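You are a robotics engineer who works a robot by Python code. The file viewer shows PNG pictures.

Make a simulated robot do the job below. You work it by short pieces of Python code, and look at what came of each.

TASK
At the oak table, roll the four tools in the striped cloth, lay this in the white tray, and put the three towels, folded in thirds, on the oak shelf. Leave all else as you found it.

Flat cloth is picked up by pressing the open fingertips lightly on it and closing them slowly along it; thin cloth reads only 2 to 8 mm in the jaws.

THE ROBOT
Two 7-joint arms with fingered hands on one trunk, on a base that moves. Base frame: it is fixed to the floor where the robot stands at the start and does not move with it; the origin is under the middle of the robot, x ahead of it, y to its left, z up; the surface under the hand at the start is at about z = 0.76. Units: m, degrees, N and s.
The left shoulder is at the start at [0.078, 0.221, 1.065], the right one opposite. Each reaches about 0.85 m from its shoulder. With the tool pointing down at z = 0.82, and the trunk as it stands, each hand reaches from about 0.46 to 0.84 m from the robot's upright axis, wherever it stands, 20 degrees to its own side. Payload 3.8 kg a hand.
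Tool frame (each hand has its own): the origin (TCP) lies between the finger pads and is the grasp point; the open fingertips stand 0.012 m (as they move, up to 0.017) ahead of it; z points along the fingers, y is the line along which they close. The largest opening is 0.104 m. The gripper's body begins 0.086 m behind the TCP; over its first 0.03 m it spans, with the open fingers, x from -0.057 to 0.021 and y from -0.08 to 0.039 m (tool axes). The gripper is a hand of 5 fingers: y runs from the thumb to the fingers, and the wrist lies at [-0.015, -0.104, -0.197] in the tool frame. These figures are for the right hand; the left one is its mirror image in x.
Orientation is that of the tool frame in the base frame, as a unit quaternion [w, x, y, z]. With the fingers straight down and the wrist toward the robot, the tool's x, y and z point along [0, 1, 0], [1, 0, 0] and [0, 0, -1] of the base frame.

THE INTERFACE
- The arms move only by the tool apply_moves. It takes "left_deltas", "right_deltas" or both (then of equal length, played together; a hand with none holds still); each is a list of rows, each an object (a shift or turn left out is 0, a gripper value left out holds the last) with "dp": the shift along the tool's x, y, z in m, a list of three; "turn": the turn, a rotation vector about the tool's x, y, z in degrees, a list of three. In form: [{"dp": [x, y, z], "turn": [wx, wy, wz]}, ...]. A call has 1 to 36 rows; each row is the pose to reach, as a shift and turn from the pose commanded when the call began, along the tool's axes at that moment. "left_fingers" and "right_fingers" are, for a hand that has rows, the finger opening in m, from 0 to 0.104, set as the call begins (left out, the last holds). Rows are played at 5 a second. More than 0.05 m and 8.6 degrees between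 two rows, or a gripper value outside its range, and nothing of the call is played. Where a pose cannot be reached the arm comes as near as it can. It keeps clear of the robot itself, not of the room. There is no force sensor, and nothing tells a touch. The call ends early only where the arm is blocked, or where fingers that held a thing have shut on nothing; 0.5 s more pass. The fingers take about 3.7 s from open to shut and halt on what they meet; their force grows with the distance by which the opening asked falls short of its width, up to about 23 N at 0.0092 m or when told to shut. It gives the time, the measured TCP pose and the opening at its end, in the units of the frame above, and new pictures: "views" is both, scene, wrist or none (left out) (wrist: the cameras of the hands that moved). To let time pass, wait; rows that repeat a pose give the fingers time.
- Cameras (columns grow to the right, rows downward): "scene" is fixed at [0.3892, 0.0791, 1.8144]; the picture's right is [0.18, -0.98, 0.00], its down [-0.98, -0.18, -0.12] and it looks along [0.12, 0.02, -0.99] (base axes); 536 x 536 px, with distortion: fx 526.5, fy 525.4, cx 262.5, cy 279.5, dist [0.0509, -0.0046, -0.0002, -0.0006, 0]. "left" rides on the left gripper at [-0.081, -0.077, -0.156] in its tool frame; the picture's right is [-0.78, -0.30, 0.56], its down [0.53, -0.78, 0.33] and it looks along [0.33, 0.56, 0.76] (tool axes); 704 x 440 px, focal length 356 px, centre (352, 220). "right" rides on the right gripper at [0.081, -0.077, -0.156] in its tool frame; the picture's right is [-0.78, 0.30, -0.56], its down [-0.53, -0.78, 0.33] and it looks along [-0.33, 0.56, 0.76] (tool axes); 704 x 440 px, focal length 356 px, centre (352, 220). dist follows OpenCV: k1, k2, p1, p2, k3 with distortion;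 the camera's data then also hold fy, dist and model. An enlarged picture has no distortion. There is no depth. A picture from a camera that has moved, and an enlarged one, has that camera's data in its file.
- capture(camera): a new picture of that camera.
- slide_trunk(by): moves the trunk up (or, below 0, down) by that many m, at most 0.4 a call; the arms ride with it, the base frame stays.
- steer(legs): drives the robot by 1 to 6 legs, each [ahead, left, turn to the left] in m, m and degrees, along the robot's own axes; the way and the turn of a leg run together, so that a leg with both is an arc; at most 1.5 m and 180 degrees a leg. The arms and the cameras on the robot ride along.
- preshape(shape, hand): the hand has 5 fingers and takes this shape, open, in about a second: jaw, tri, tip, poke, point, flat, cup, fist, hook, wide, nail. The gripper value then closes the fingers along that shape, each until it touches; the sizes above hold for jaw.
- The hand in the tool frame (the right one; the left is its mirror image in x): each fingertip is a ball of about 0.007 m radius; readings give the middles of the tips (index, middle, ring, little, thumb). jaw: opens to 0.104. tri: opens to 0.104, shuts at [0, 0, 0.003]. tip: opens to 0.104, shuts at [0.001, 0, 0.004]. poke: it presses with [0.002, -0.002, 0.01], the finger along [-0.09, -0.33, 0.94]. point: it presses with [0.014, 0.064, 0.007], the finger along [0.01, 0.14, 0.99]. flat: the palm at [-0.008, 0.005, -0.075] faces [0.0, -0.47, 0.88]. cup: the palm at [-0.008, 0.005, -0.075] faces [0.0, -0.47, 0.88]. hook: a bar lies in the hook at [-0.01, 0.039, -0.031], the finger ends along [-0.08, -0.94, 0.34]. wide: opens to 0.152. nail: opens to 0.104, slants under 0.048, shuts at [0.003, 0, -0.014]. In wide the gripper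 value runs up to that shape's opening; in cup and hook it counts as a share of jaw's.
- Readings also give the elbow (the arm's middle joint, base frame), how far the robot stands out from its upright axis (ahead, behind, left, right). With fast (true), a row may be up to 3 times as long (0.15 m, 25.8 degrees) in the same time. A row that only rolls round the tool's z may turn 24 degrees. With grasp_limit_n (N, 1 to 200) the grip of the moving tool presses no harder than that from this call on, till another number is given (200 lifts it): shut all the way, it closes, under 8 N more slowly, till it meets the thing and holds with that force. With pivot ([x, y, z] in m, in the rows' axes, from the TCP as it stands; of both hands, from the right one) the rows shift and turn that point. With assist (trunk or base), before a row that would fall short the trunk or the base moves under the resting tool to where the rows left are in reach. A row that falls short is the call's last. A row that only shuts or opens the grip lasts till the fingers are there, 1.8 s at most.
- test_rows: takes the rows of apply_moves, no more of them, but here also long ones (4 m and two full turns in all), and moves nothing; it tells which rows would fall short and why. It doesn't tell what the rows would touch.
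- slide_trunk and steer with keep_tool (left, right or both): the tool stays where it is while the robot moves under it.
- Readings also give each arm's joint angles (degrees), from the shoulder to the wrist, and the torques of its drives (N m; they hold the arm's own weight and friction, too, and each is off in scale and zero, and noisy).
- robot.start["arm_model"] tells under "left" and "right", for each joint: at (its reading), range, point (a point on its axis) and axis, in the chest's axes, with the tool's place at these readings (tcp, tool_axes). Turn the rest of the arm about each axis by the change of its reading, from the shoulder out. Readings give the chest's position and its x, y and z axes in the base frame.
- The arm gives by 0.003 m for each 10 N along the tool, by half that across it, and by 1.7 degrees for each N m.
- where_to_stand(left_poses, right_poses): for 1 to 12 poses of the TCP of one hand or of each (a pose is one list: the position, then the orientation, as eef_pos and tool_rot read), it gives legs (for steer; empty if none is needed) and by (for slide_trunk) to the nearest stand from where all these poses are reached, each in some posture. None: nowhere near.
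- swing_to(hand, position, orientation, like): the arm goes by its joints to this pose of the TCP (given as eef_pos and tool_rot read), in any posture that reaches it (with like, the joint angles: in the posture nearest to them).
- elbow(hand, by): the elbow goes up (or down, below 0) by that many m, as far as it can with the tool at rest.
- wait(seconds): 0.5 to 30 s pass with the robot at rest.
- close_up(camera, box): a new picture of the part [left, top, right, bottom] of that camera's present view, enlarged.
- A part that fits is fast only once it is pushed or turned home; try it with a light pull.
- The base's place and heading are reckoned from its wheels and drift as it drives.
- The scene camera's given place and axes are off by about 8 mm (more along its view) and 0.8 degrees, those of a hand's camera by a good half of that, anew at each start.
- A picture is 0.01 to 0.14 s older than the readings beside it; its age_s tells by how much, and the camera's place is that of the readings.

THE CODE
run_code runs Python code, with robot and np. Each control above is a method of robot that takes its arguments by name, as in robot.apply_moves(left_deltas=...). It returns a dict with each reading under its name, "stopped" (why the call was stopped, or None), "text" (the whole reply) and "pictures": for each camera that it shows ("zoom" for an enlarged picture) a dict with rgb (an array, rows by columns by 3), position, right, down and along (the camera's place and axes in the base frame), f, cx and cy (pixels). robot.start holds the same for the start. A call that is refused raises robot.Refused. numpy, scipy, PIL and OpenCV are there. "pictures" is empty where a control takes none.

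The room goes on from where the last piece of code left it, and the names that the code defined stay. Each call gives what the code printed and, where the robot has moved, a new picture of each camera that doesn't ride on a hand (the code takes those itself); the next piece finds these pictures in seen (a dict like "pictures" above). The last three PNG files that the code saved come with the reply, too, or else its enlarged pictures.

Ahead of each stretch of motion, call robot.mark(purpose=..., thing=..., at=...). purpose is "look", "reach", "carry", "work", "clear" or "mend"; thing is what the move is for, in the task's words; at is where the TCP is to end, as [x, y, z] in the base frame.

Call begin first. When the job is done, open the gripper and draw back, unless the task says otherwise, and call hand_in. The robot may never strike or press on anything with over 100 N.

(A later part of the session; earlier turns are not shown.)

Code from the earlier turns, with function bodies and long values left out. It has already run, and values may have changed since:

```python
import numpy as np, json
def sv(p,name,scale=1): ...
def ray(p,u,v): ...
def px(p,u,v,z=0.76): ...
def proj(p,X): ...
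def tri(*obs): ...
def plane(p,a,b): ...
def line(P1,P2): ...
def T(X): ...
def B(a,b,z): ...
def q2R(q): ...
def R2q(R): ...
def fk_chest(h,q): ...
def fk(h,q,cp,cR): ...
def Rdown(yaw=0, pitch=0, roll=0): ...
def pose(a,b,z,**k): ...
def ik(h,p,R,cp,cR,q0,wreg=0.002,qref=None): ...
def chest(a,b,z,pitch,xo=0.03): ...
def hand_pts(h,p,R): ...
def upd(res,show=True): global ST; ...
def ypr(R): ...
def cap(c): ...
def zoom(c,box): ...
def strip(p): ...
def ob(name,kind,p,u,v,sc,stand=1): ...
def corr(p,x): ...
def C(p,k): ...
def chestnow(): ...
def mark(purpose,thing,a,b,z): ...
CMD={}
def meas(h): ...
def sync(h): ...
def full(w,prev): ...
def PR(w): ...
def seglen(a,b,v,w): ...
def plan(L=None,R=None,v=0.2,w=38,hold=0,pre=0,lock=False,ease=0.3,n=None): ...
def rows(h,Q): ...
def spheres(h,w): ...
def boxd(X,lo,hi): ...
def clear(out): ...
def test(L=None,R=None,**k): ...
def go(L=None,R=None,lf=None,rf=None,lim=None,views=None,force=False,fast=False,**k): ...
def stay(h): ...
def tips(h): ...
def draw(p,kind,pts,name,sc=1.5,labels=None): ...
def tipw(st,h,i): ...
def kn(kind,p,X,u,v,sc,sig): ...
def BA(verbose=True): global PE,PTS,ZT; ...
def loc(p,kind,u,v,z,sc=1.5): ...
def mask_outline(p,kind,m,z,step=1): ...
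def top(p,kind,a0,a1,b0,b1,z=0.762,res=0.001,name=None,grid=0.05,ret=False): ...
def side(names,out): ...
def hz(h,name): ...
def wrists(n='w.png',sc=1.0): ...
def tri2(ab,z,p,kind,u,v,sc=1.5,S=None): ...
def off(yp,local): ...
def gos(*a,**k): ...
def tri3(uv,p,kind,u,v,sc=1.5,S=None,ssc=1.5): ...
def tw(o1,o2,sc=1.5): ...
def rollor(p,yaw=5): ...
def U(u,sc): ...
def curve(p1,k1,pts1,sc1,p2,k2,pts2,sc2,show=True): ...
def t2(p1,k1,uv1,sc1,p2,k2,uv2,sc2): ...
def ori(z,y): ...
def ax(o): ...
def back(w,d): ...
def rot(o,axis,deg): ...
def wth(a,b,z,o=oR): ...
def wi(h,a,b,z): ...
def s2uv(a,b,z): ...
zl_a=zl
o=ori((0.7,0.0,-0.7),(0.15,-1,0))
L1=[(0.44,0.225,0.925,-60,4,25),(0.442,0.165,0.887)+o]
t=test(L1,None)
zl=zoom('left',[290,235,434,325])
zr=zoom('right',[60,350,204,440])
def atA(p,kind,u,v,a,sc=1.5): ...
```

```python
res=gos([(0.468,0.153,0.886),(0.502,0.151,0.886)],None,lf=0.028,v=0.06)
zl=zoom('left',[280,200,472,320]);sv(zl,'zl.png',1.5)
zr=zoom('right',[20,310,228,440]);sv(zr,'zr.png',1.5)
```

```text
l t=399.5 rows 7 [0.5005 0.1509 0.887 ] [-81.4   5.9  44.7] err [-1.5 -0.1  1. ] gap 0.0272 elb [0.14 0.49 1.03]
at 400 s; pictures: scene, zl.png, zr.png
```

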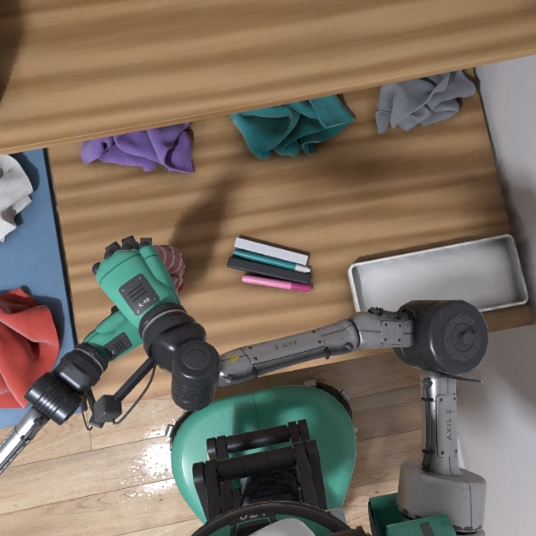

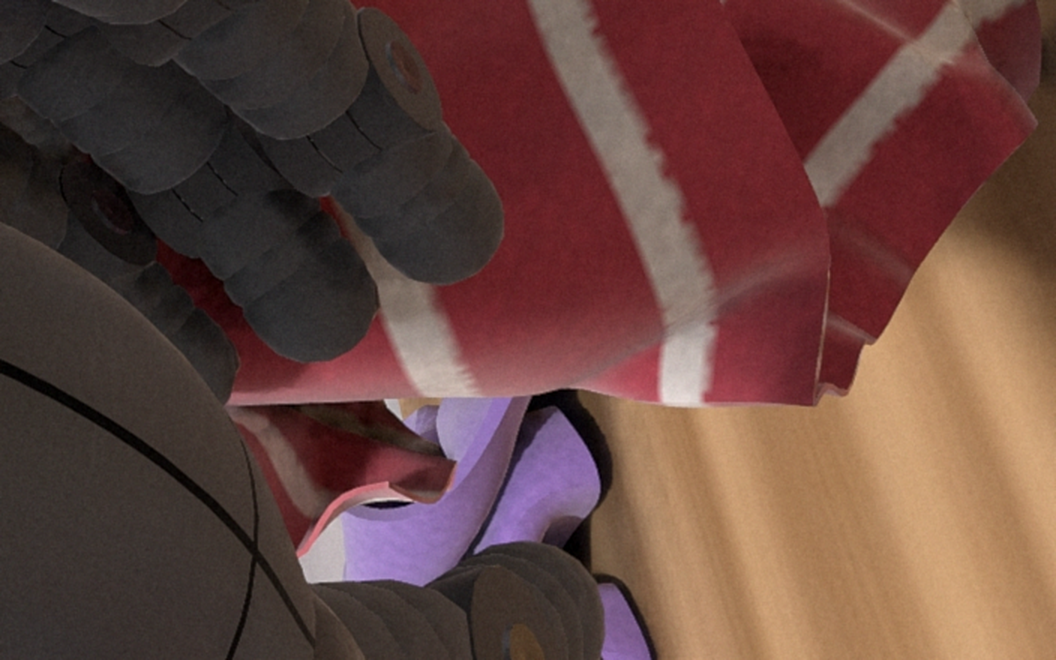

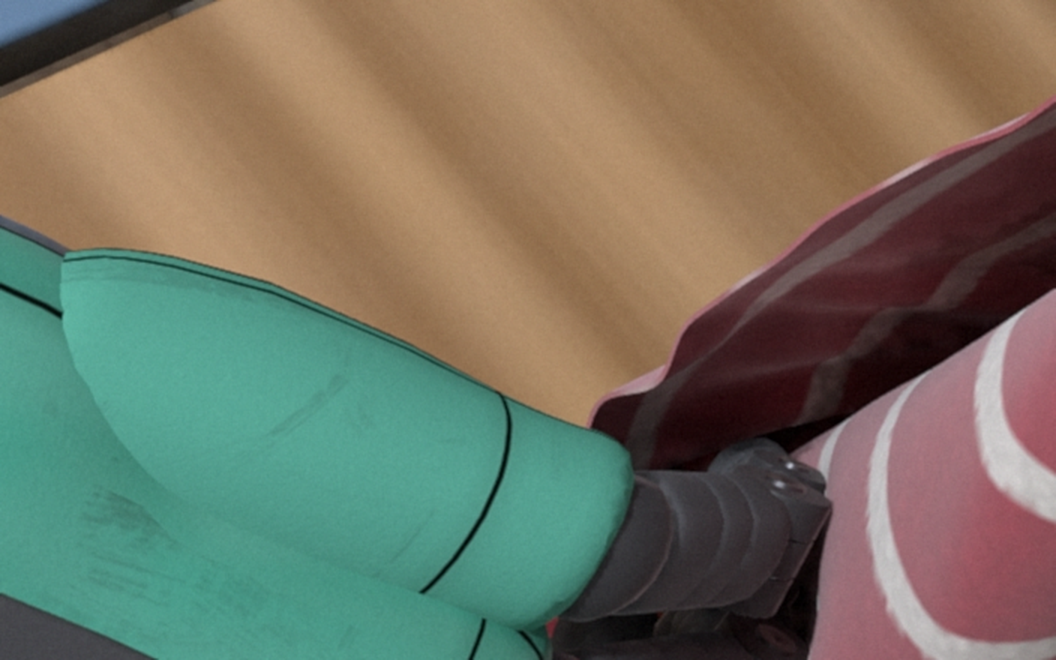

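```python
for z in (0.872,0.875,0.878,0.881): print(z,loc(zl,'left',457,462,z).round(4))
print('bend4',loc(zr,'right',598,405,0.941).round(4), 'bend5',loc(zr,'right',688,325,0.965).round(4))
print(tips('left'))
zs=zoom('scene',[120,220,220,320]);sv(zs,'zs.png',1.3)
pr=cap('right');sv(pr,'r.png',1.5)
```

```text
0.872 [0.5451 0.139  0.872 ]
0.875 [0.5353 0.1429 0.875 ]
0.878 [0.5255 0.1467 0.878 ]
0.881 [0.5157 0.1505 0.881 ]
bend4 [0.4975 0.1491 0.941 ] bend5 [0.4998 0.1474 0.965 ]
[[0.5009 0.1299 0.8821]
 [0.5124 0.131  0.8939]
 [0.5215 0.1335 0.9085]
 [0.5237 0.1321 0.9266]
 [0.5008 0.173  0.8833]]
at 402 s; pictures: zs.png, r.png
```

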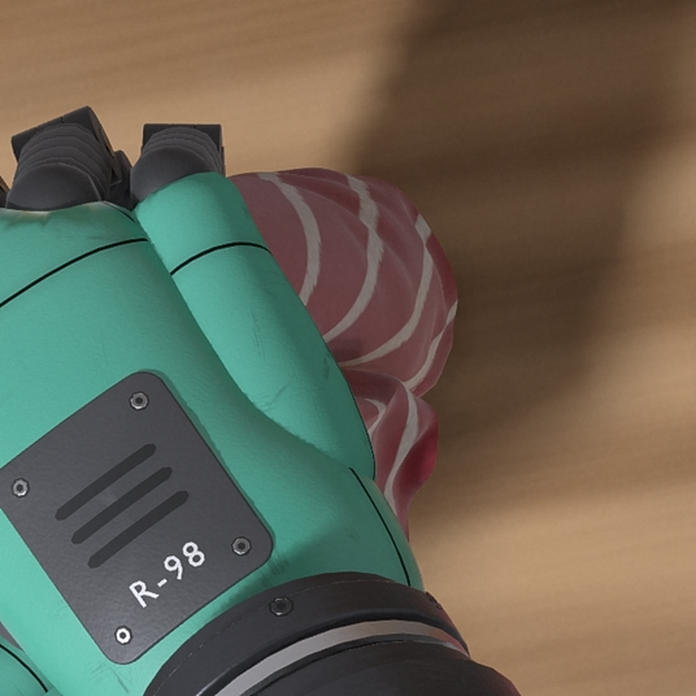

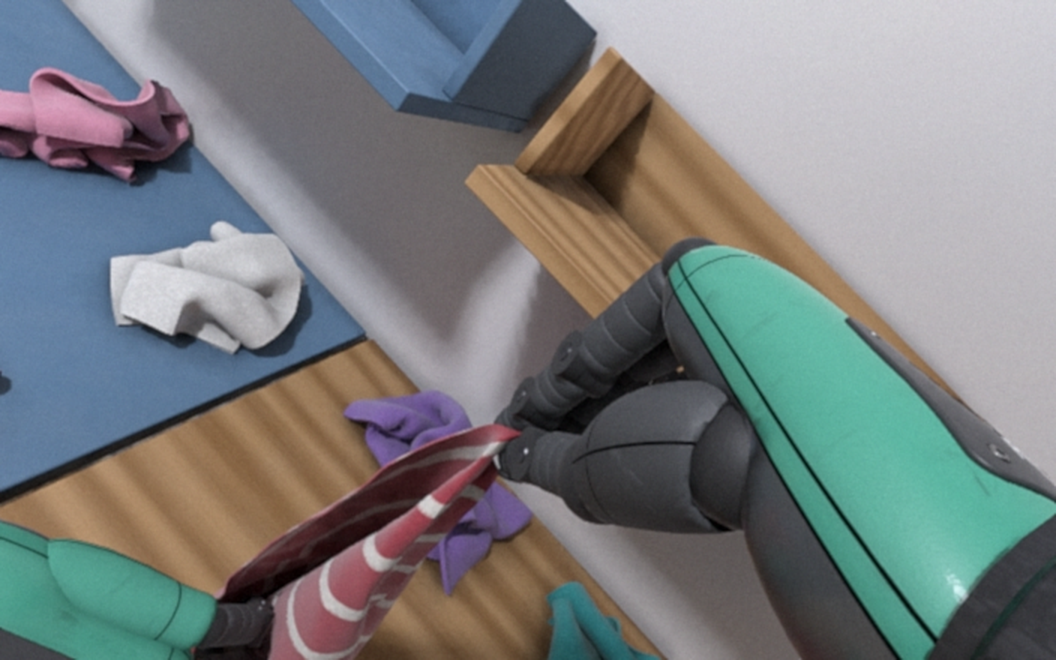

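```python
print(CMD)
zl=zoom('left',[280,200,472,320]);sv(zl,'zl.png',1.5)
zr=zoom('right',[20,310,228,440]);sv(zr,'zr.png',1.5)
```

```text
{'left': array([  0.502 ,   0.151 ,   0.886 , -81.4692,   6.021 ,  44.6813]), 'right': array([ 0.52,  0.1 ,  1.11, 25.  , 25.  ,  0.  ])}
at 402 s; pictures: zl.png, zr.png
```

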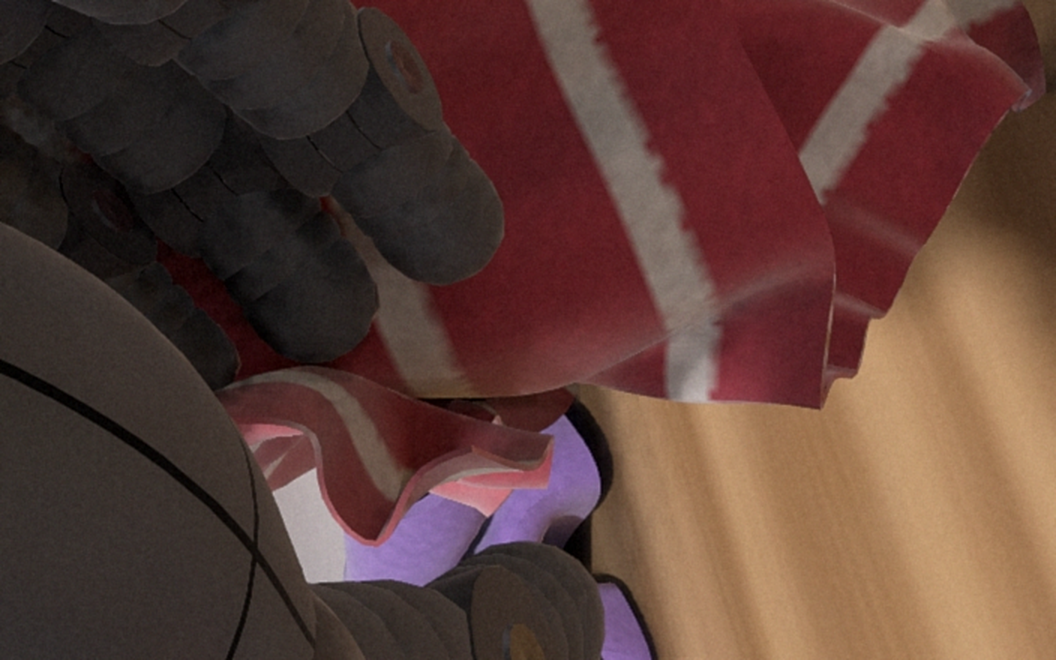

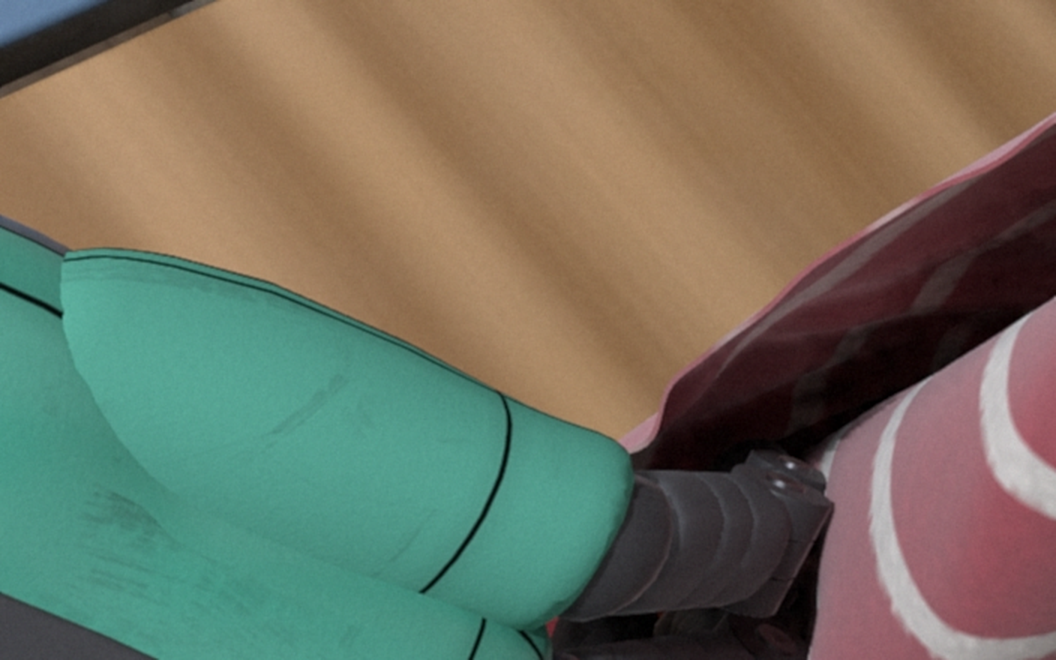

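```python
for z in (0.871,0.8735,0.876): print(z,loc(zl,'left',548,487,z).round(4))
print('k2',loc(zl,'left',372,545,0.893).round(4),'k1',loc(zl,'left',440,465,0.8844).round(4))
print(tips('left'))
```

```text
0.871 [0.5191 0.1536 0.871 ]
0.8735 [0.512  0.1563 0.8735]
0.876 [0.5049 0.1589 0.876 ]
k2 [0.5112 0.1594 0.893 ] k1 [0.5105 0.1527 0.8844]
[[0.5009 0.1299 0.8821]
 [0.5124 0.131  0.8939]
 [0.5215 0.1335 0.9085]
 [0.5237 0.1321 0.9266]
 [0.5008 0.173  0.8833]]
at 402 s; pictures: none, as the robot has not moved
```

```python
res=gos([(0.524,0.155,0.886)],None,v=0.02,hold=3)
zl=zoom('left',[280,200,472,320]);sv(zl,'zl.png',1.5)
print(tips('left'))
```

```text
l t=404.3 rows 11 [0.5224 0.1545 0.8872] [-81.4   5.9  44.7] err [-1.6 -0.5  1.2] gap 0.0272 elb [0.15 0.49 1.02]
[[0.5229 0.1335 0.8823]
 [0.5344 0.1345 0.8941]
 [0.5435 0.1371 0.9087]
 [0.5457 0.1357 0.9268]
 [0.5228 0.1766 0.8835]]
at 404 s; pictures: scene, zl.png
```

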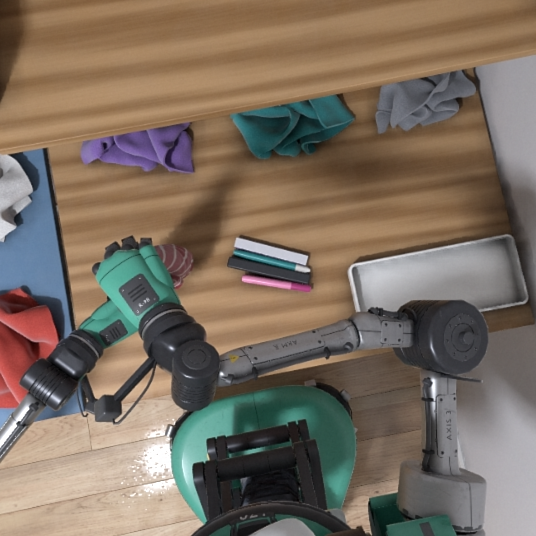

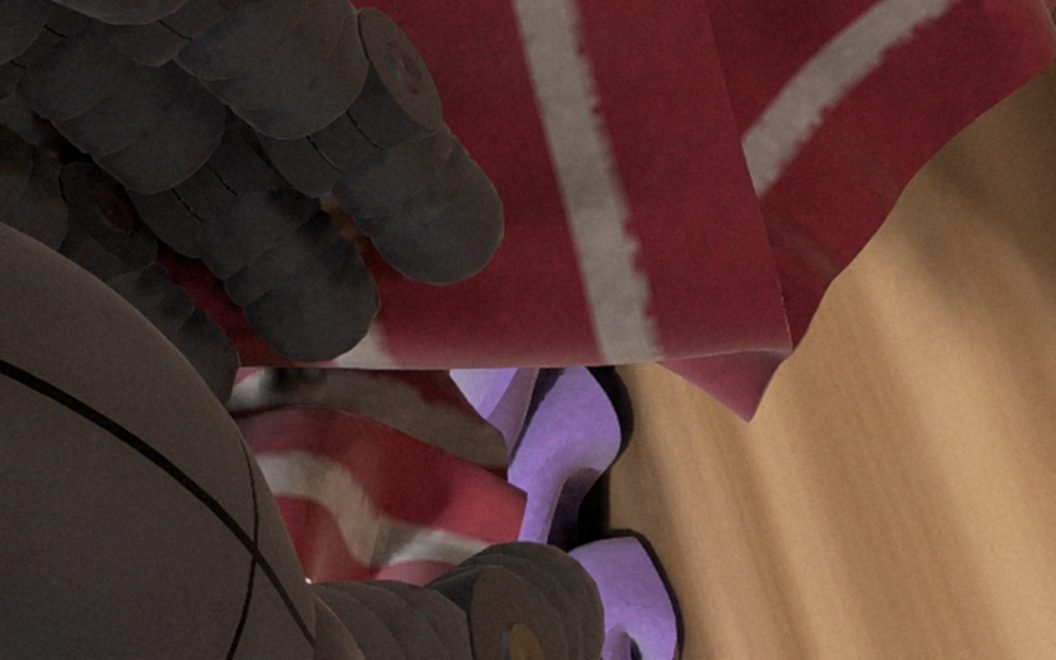

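```python
zl=zoom('left',[280,220,472,340]);sv(zl,'zl.png',1.5)
zr=zoom('right',[20,310,228,440]);sv(zr,'zr.png',1.5)
pl=cap('left');sv(pl,'l.png',1.5)
```

```text
at 404 s; pictures: zl.png, zr.png, l.png
```

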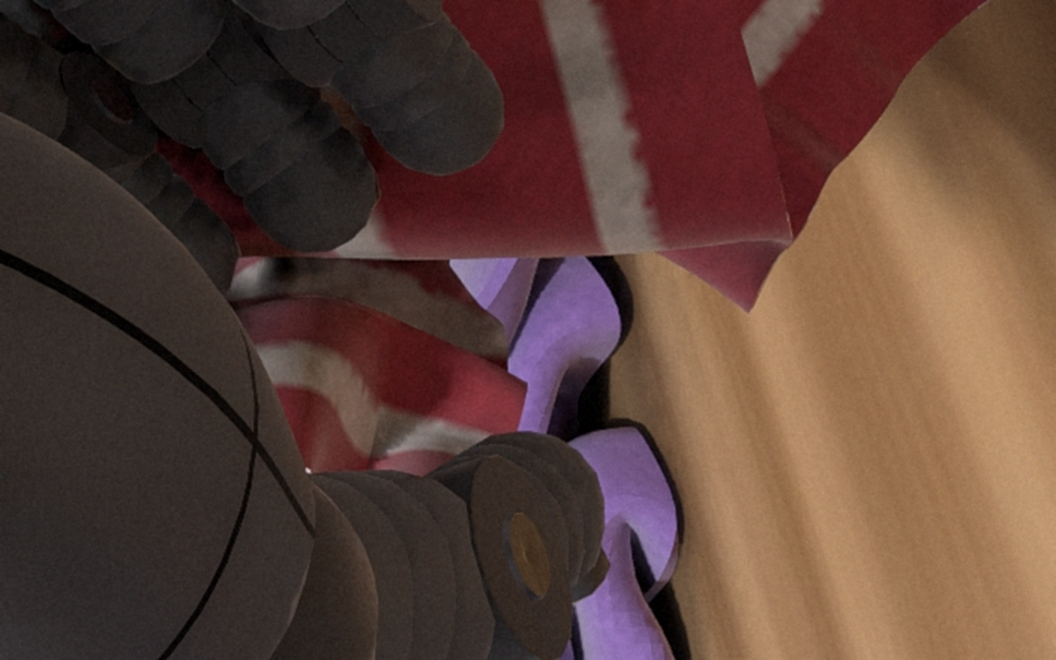

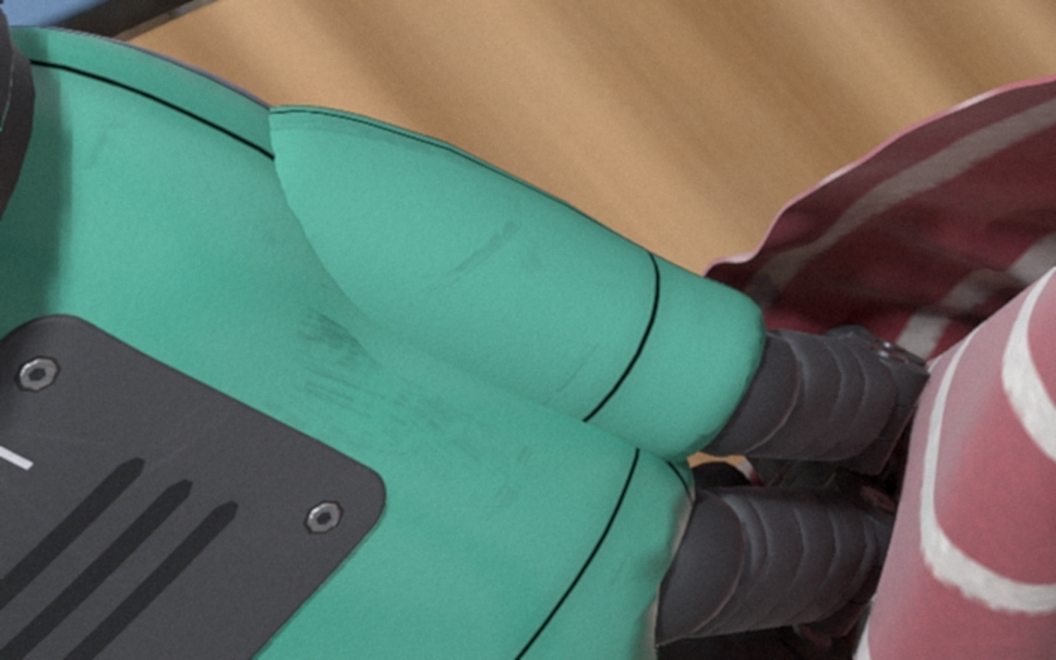

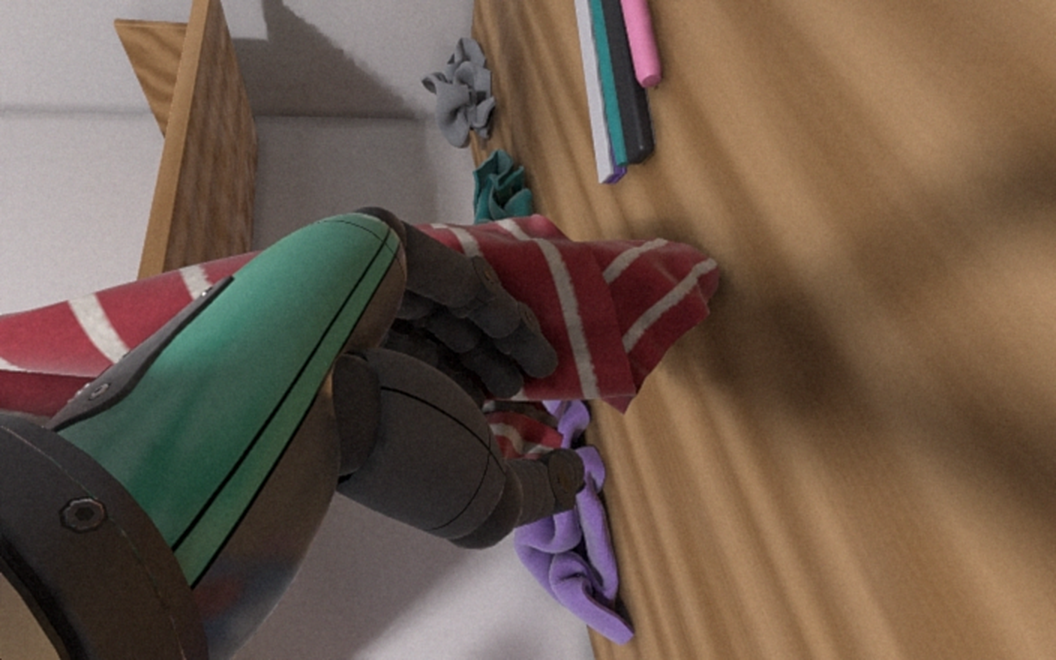

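```python
print('bend4',loc(zr,'right',712,265,0.941).round(4), 'bend5',loc(zr,'right',782,210,0.965).round(4))
print('k3',[loc(zl,'left',527,385,z).round(4) for z in (0.873,0.876,0.879)])
print('edge low',[loc(zl,'left',520,430,z).round(4) for z in (0.873,0.876,0.879)])
zs=zoom('scene',[100,220,220,340]);sv(zs,'zs.png',1.3)
```

```text
bend4 [0.5211 0.1547 0.941 ] bend5 [0.5194 0.1519 0.965 ]
k3 [array([0.5427, 0.1571, 0.873 ]), array([0.5338, 0.1603, 0.876 ]), array([0.525 , 0.1635, 0.879 ])]
edge low [array([0.5491, 0.1596, 0.873 ]), array([0.54  , 0.1627, 0.876 ]), array([0.5309, 0.1658, 0.879 ])]
at 404 s; pictures: zs.png
```

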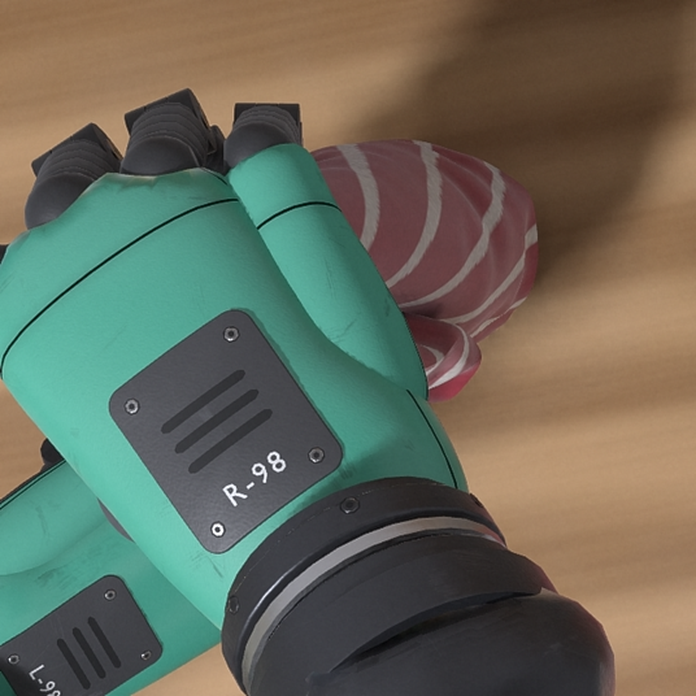

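```python
o=ori((0.91,0.0,-0.42),(0.15,-1,0));print(np.round(o,1))
L1=[(0.510,0.158,0.884)+o]
t=test(L1,None)
if 'every row' in t['text']:
    res=gos(L1,None,lf=0.038,v=0.03,w=15,hold=4)
    zl=zoom('left',[280,220,472,340]);sv(zl,'zl.png',1.5)
    zr=zoom('right',[20,310,228,440]);sv(zr,'zr.png',1.5)
    print(tips('left'))
```

```text
[-81.5   7.7  65. ]
5 rows {'shelf': 0.206, 'wall': 0.375, 'hands': 0.089}
every row is in reach
left fingertips at the last pose, as now bent (base frame): [[0.426, 0.312, 0.88], [0.432, 0.315, 0.895], [0.435, 0.317, 0.912], [0.431, 0.315, 0.93], [0.411, 0.352, 0.883]]
  l t=407.0 rows 13 [0.5088 0.1579 0.8854] [-81.2   7.8  65. ] err [-1.2 -0.1  1.4] gap 0.0356 elb [0.1  0.5  1.01]
[[0.5109 0.1315 0.88  ]
 [0.5185 0.1333 0.8953]
 [0.522  0.133  0.9119]
 [0.516  0.1324 0.9302]
 [0.5109 0.1847 0.882 ]]
at 407 s; pictures: scene, zl.png, zr.png
```

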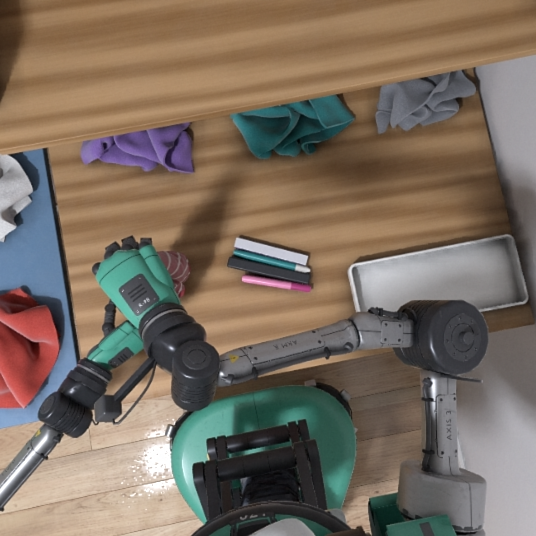

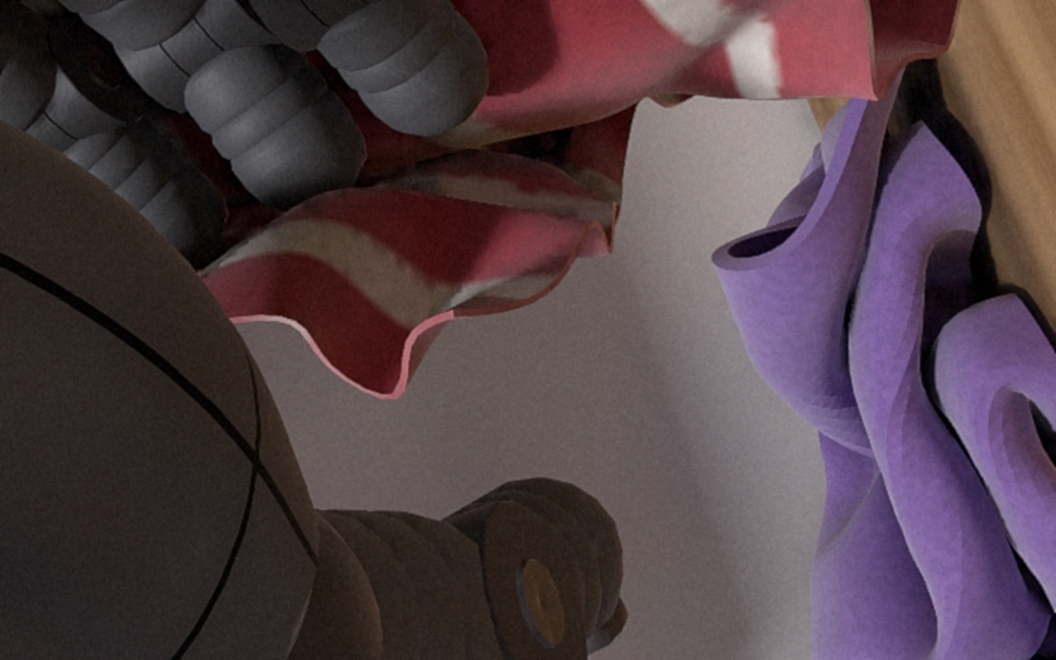

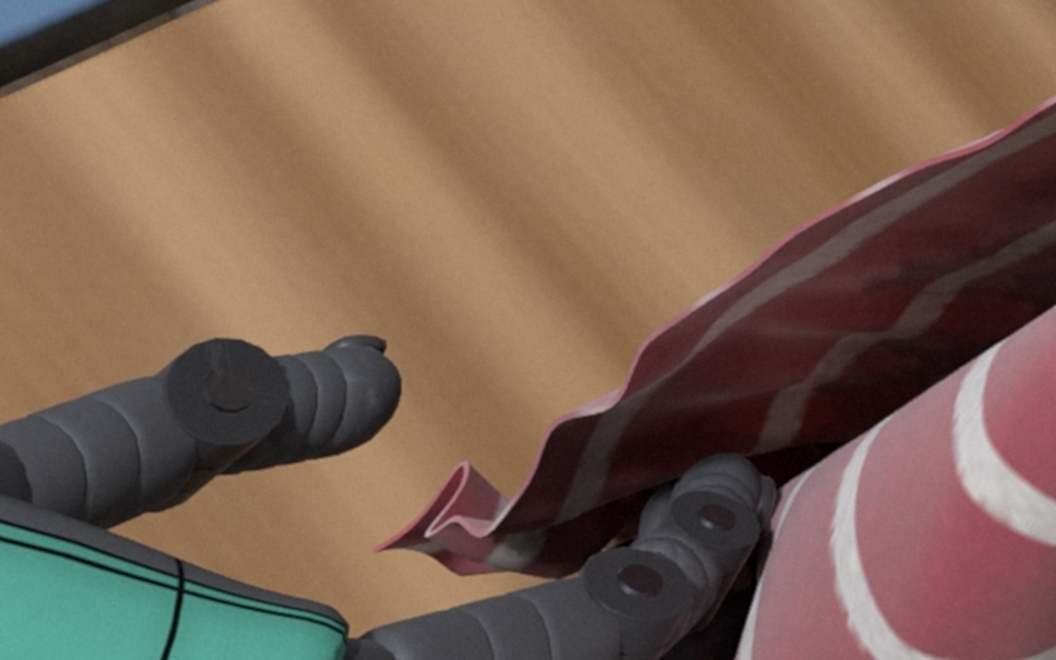

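```python
print('corner',t2(zl,'left',(453,315),1.5,zr,'right',(375,550),1.5))
print('pleat',t2(zl,'left',(392,398),1.5,zr,'right',(467,463),1.5))
print('low',t2(zl,'left',(590,232),1.5,zr,'right',(463,574),1.5))
print('thumb',t2(zl,'left',(550,545),1.5,zr,'right',(360,388),1.5))
```

```text
corner (array([0.4937, 0.1627, 0.8821]), 0.0038)
pleat (array([0.5057, 0.1635, 0.8903]), 0.0038)
low (array([0.506 , 0.1532, 0.8674]), 0.0045)
thumb (array([0.5052, 0.1829, 0.8808]), 0.0023)
at 407 s; pictures: none, as the robot has not moved
```

```python
res=gos([(0.511,0.159,0.884)],None,lf=0.0,lim=15,n=6,hold=2)
zl=zoom('left',[280,220,472,340]);sv(zl,'zl.png',1.5)
zr=zoom('right',[20,310,228,440]);sv(zr,'zr.png',1.5)
```

```text
l t=410.6 rows 8 [0.5092 0.1591 0.8851] [-81.2   7.8  65. ] err [-1.8  0.1  1.1] gap 0.0 elb [0.1  0.5  1.02]
at 411 s; pictures: scene, zl.png, zr.png
```

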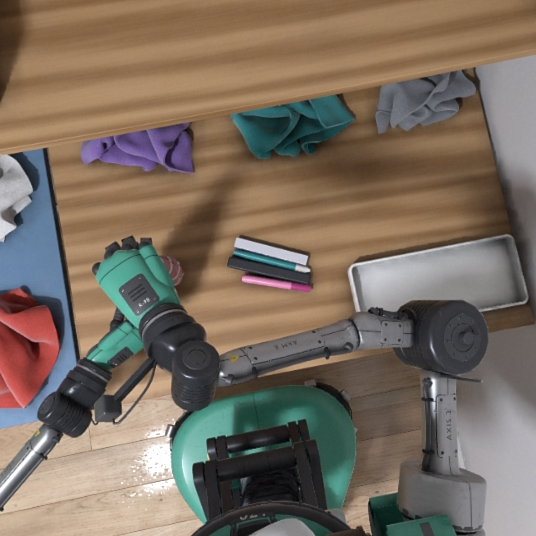

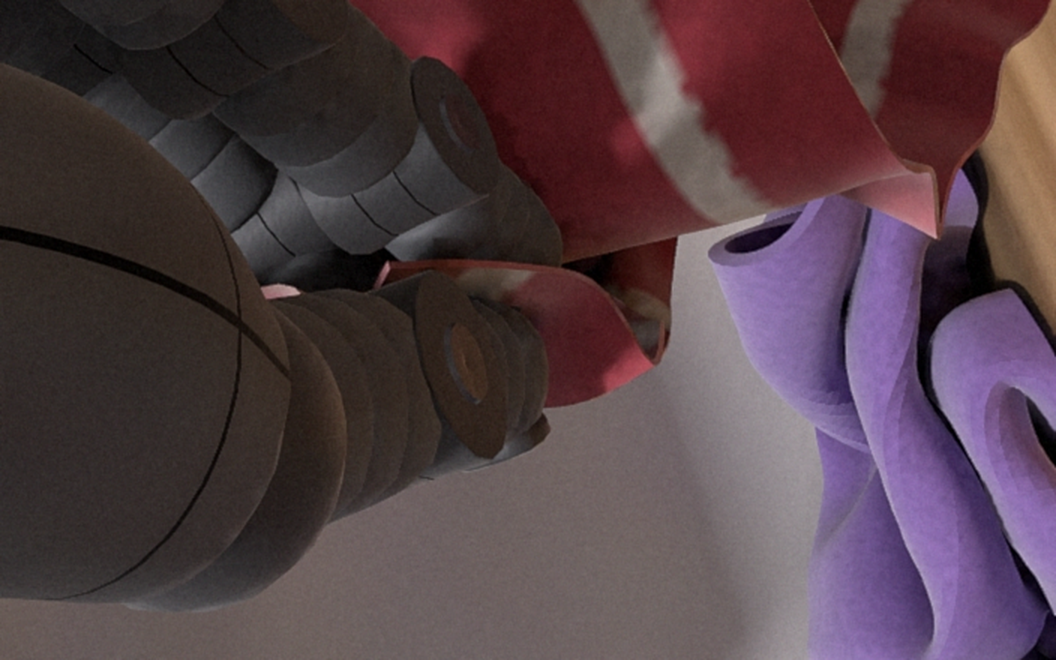

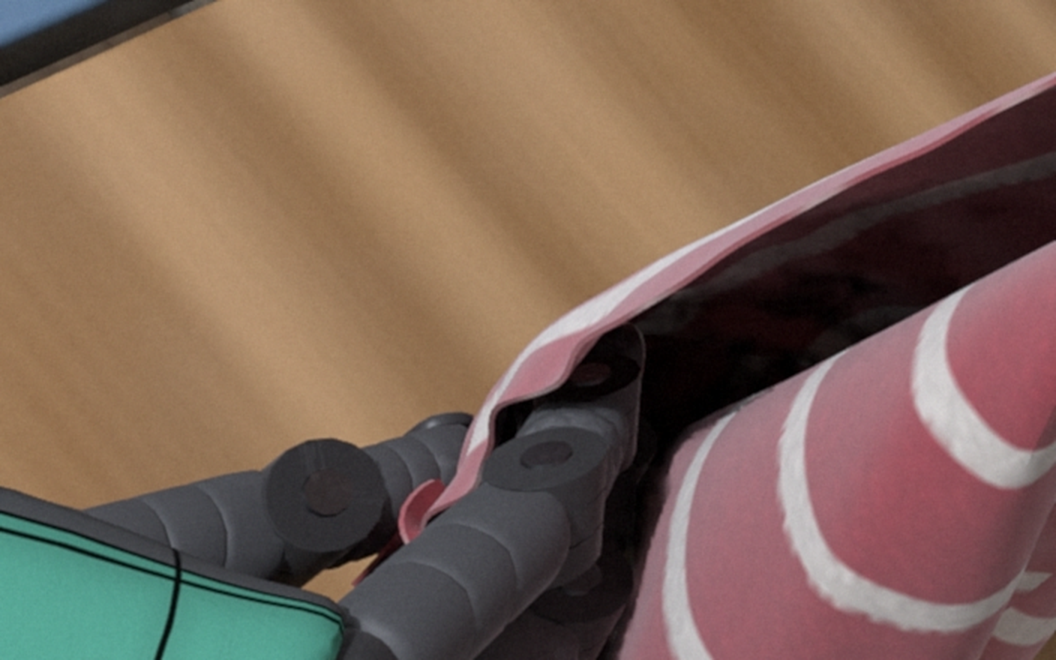

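```python
L1=[(0.46,0.20,0.97,-85,10,65),(0.52,0.25,1.045,-85,15,55),(0.595,0.272,1.06,-85,15,32)]
R1=[(0.615,0.085,1.085,28,25,0),(0.615,0.048,1.075,25,22,0),(0.60,0.032,1.06,22,18,0)]
t=test(L1,R1,lock=True)
mark('mend','striped cloth',0.595,0.272,1.06)
if 'every row' in t['text']:
    res=gos(L1,R1,lock=True,v=0.13,hold=2,views='both')
    sv(res['pictures']['left'],'l.png',1.5);sv(res['pictures']['right'],'r.png',1.5)
```

```text
10 rows {'shelf': 0.012, 'wall': 0.235, 'hands': 0.093}
every row is in reach
left fingertips at the last pose, as now bent (base frame): [[0.454, 0.462, 1.056], [0.466, 0.471, 1.064], [0.477, 0.478, 1.076], [0.481, 0.482, 1.096], [0.456, 0.475, 1.058]]
right fingertips at the last pose, as now bent (base frame): [[0.548, 0.254, 1.057], [0.555, 0.24, 1.057], [0.566, 0.226, 1.061], [0.574, 0.214, 1.073], [0.547, 0.244, 1.056]]
  l t=414.7 rows 15 [0.594  0.269  1.0617] [-85.2  15.2  32. ] err [-1.  -3.   1.7] gap 0.0 elb [0.19 0.48 1.18]
  r t=414.7 rows 15 [0.5991 0.0331 1.0597] [22.4 18.1 -0.2] err [-0.9  1.1 -0.3] gap 0.0 elb [ 0.33 -0.33  1.1 ]
at 415 s; pictures: scene, l.png, r.png
```

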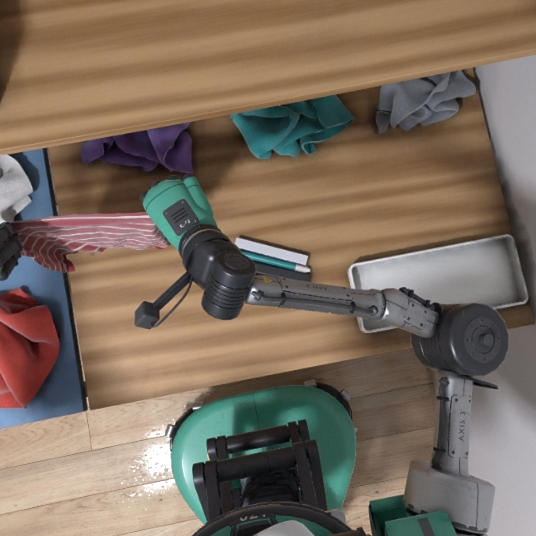

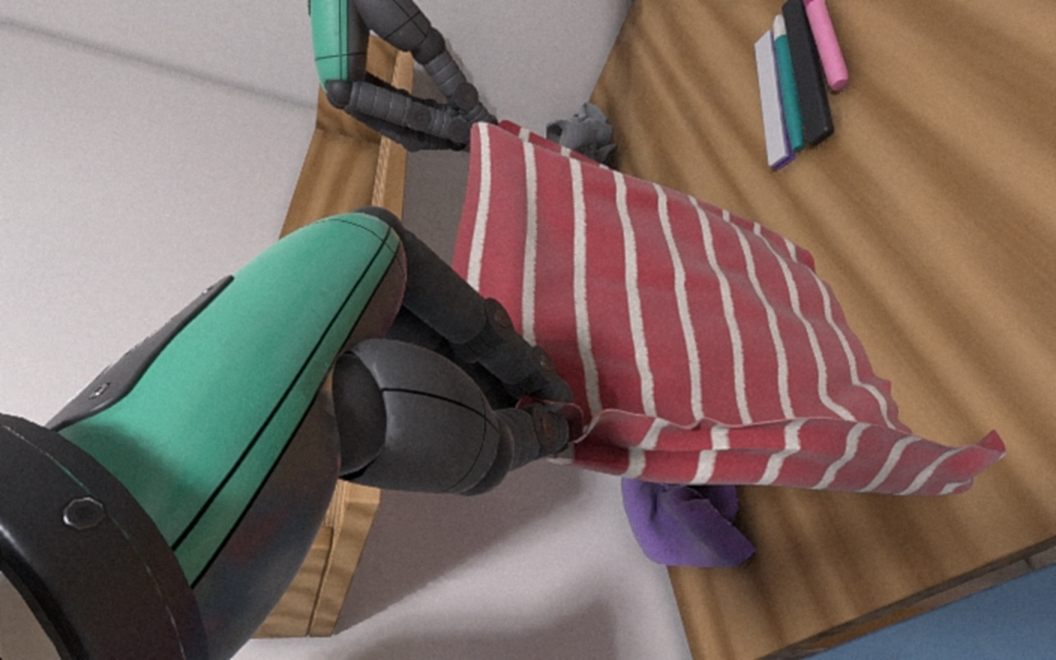

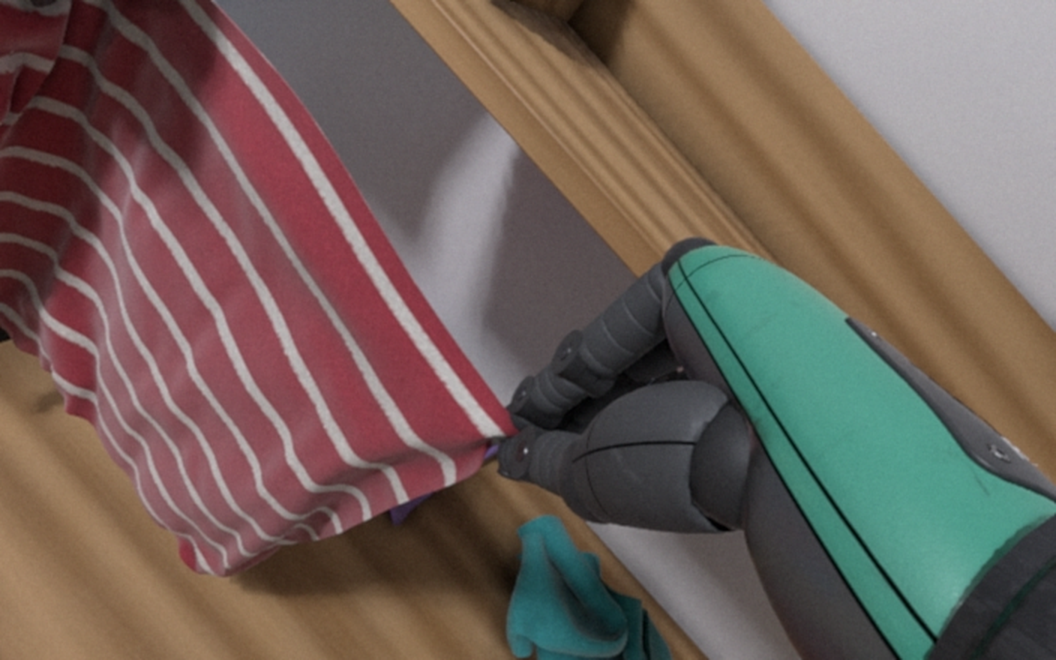

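```python
L1=[(0.60,0.274,1.03,-118,15,25)];R1=[(0.605,0.036,1.03,-8,12,0)]
t=test(L1,R1)
t2_=test(L1+[(0.36,0.274,0.785,-100,5,10)],R1+[(0.36,0.036,0.785,10,0,0)],lock=True)
```

```text
6 rows {'shelf': 0.023, 'wall': 0.247, 'hands': 0.104}
every row is in reach
left fingertips at the last pose, as now bent (base frame): [[0.454, 0.467, 1.027], [0.47, 0.468, 1.033], [0.485, 0.465, 1.043], [0.492, 0.469, 1.062], [0.463, 0.477, 1.027]]
right fingertips at the last pose, as now bent (base frame): [[0.555, 0.259, 1.027], [0.554, 0.243, 1.027], [0.557, 0.225, 1.031], [0.559, 0.21, 1.043], [0.548, 0.251, 1.026]]
18 rows {'shelf': 0.022, 'wall': 0.247, 'hands': 0.102}
every row is in reach
left fingertips at the last pose, as now bent (base frame): [[0.231, 0.38, 0.782], [0.247, 0.386, 0.784], [0.264, 0.388, 0.79], [0.275, 0.392, 0.807], [0.236, 0.392, 0.782]]
right fingertips at the last pose, as now bent (base frame): [[0.325, 0.17, 0.78], [0.328, 0.155, 0.781], [0.338, 0.139, 0.785], [0.346, 0.127, 0.797], [0.32, 0.16, 0.781]]
at 416 s; pictures: scene
```

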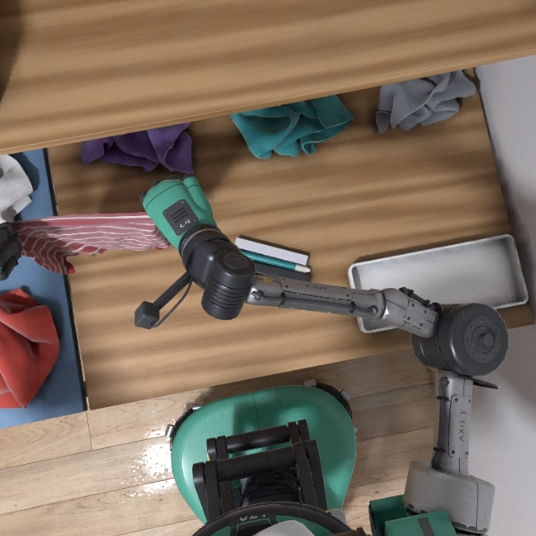

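```python
L1=[(0.605,0.274,1.04,-118,15,25)];R1=[(0.61,0.036,1.04,-8,12,0)]
res=gos(L1,R1,v=0.1,w=30,hold=2,views='both')
sv(res['pictures']['left'],'l.png',1.5);sv(res['pictures']['right'],'r.png',1.5)
zs=zoom('scene',[0,160,200,320]);sv(zs,'zs.png',1.3)
```

```text
l t=418.7 rows 10 [0.6039 0.2742 1.0418] [-118.1   14.9   25.2] err [-1.1  0.2  1.8] gap 0.0 elb [0.3  0.38 1.17]
  r t=418.7 rows 10 [0.61   0.0367 1.0405] [-7.8 12.2 -0.2] err [-0.   0.7  0.5] gap 0.0 elb [ 0.35 -0.25  1.11]
at 419 s; pictures: scene, l.png, r.png, zs.png
```

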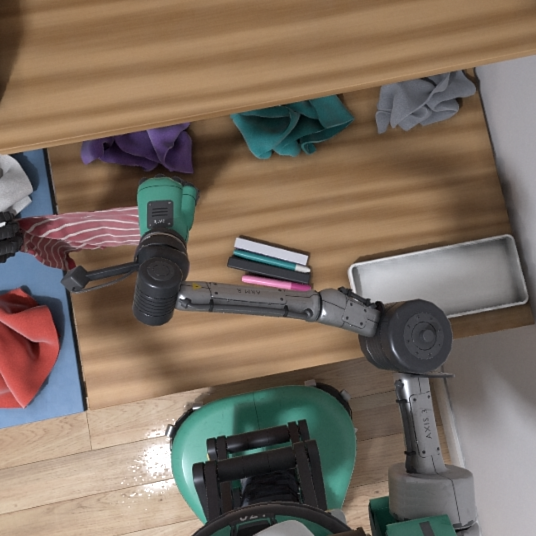

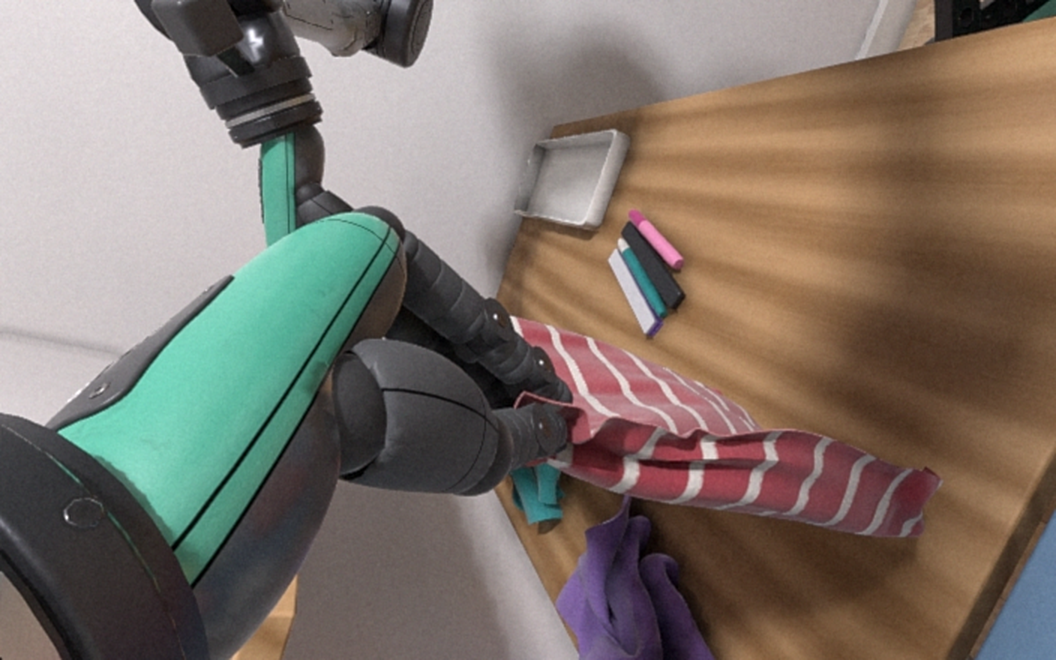

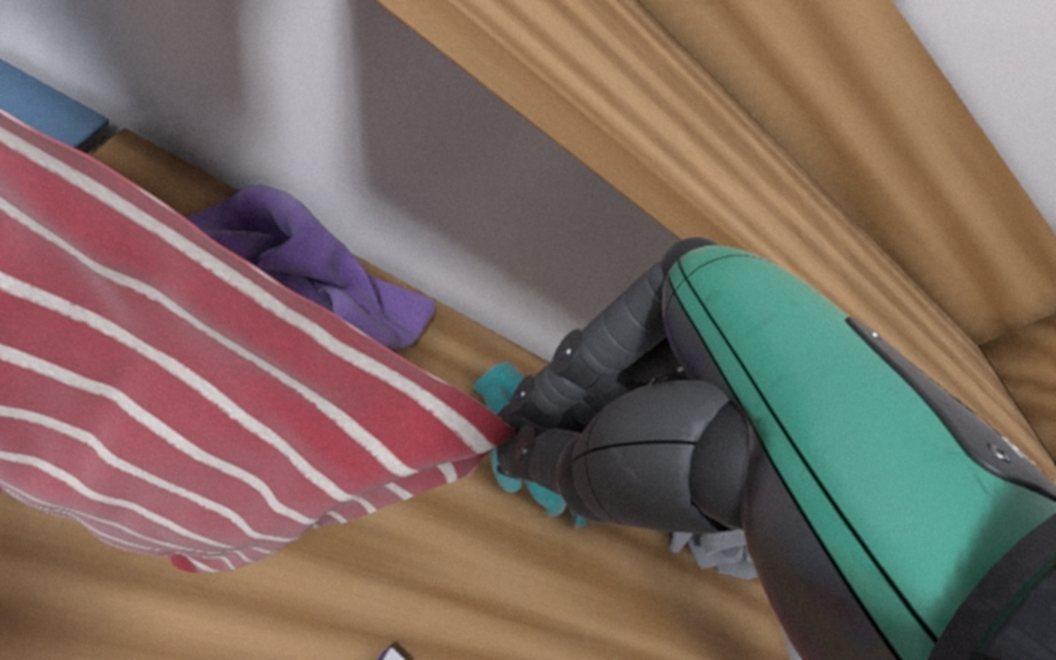

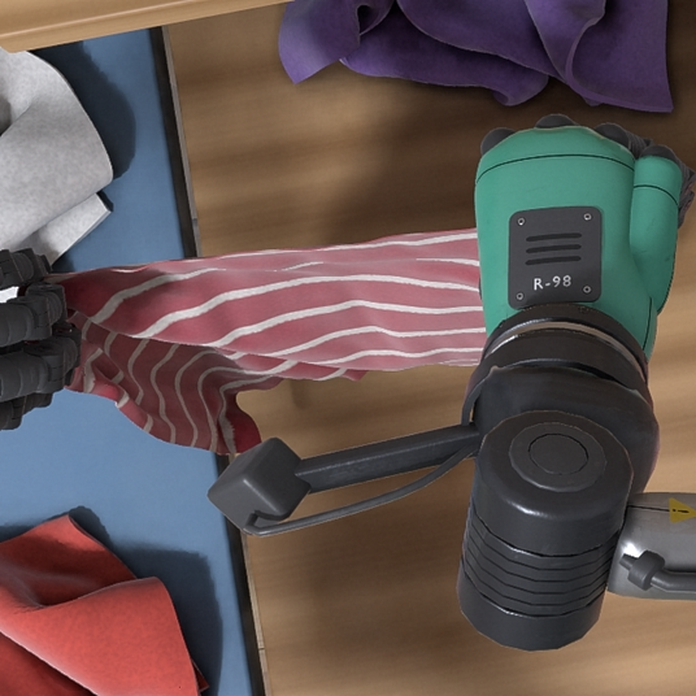

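```python
pl=cap('left');pr=cap('right')
for z in (0.77,0.78,0.79,0.80): print(z,loc(pl,'left',928,470,z).round(3),loc(pl,'left',920,536,z).round(3),loc(pr,'right',172,560,z).round(3),loc(pr,'right',225,570,z).round(3))
print(t2(pl,'left',(920,536),1.5,zs,'scene',(225,455),1.3))
zl=zoom('left',[470,250,662,370]);sv(zl,'zl.png',1.5)
zr=zoom('right',[0,290,240,440]);sv(zr,'zr.png',1.5)
```

```text
0.77 [0.603 0.252 0.77 ] [0.64  0.263 0.77 ] [0.612 0.105 0.77 ] [0.614 0.074 0.77 ]
0.78 [0.601 0.257 0.78 ] [0.637 0.268 0.78 ] [0.61  0.106 0.78 ] [0.611 0.075 0.78 ]
0.79 [0.6   0.263 0.79 ] [0.635 0.272 0.79 ] [0.608 0.106 0.79 ] [0.609 0.077 0.79 ]
0.8 [0.598 0.268 0.8  ] [0.632 0.277 0.8  ] [0.605 0.107 0.8  ] [0.606 0.078 0.8  ]
(array([0.6087, 0.2856, 0.8152]), 0.0192)
at 419 s; pictures: zl.png, zr.png
```

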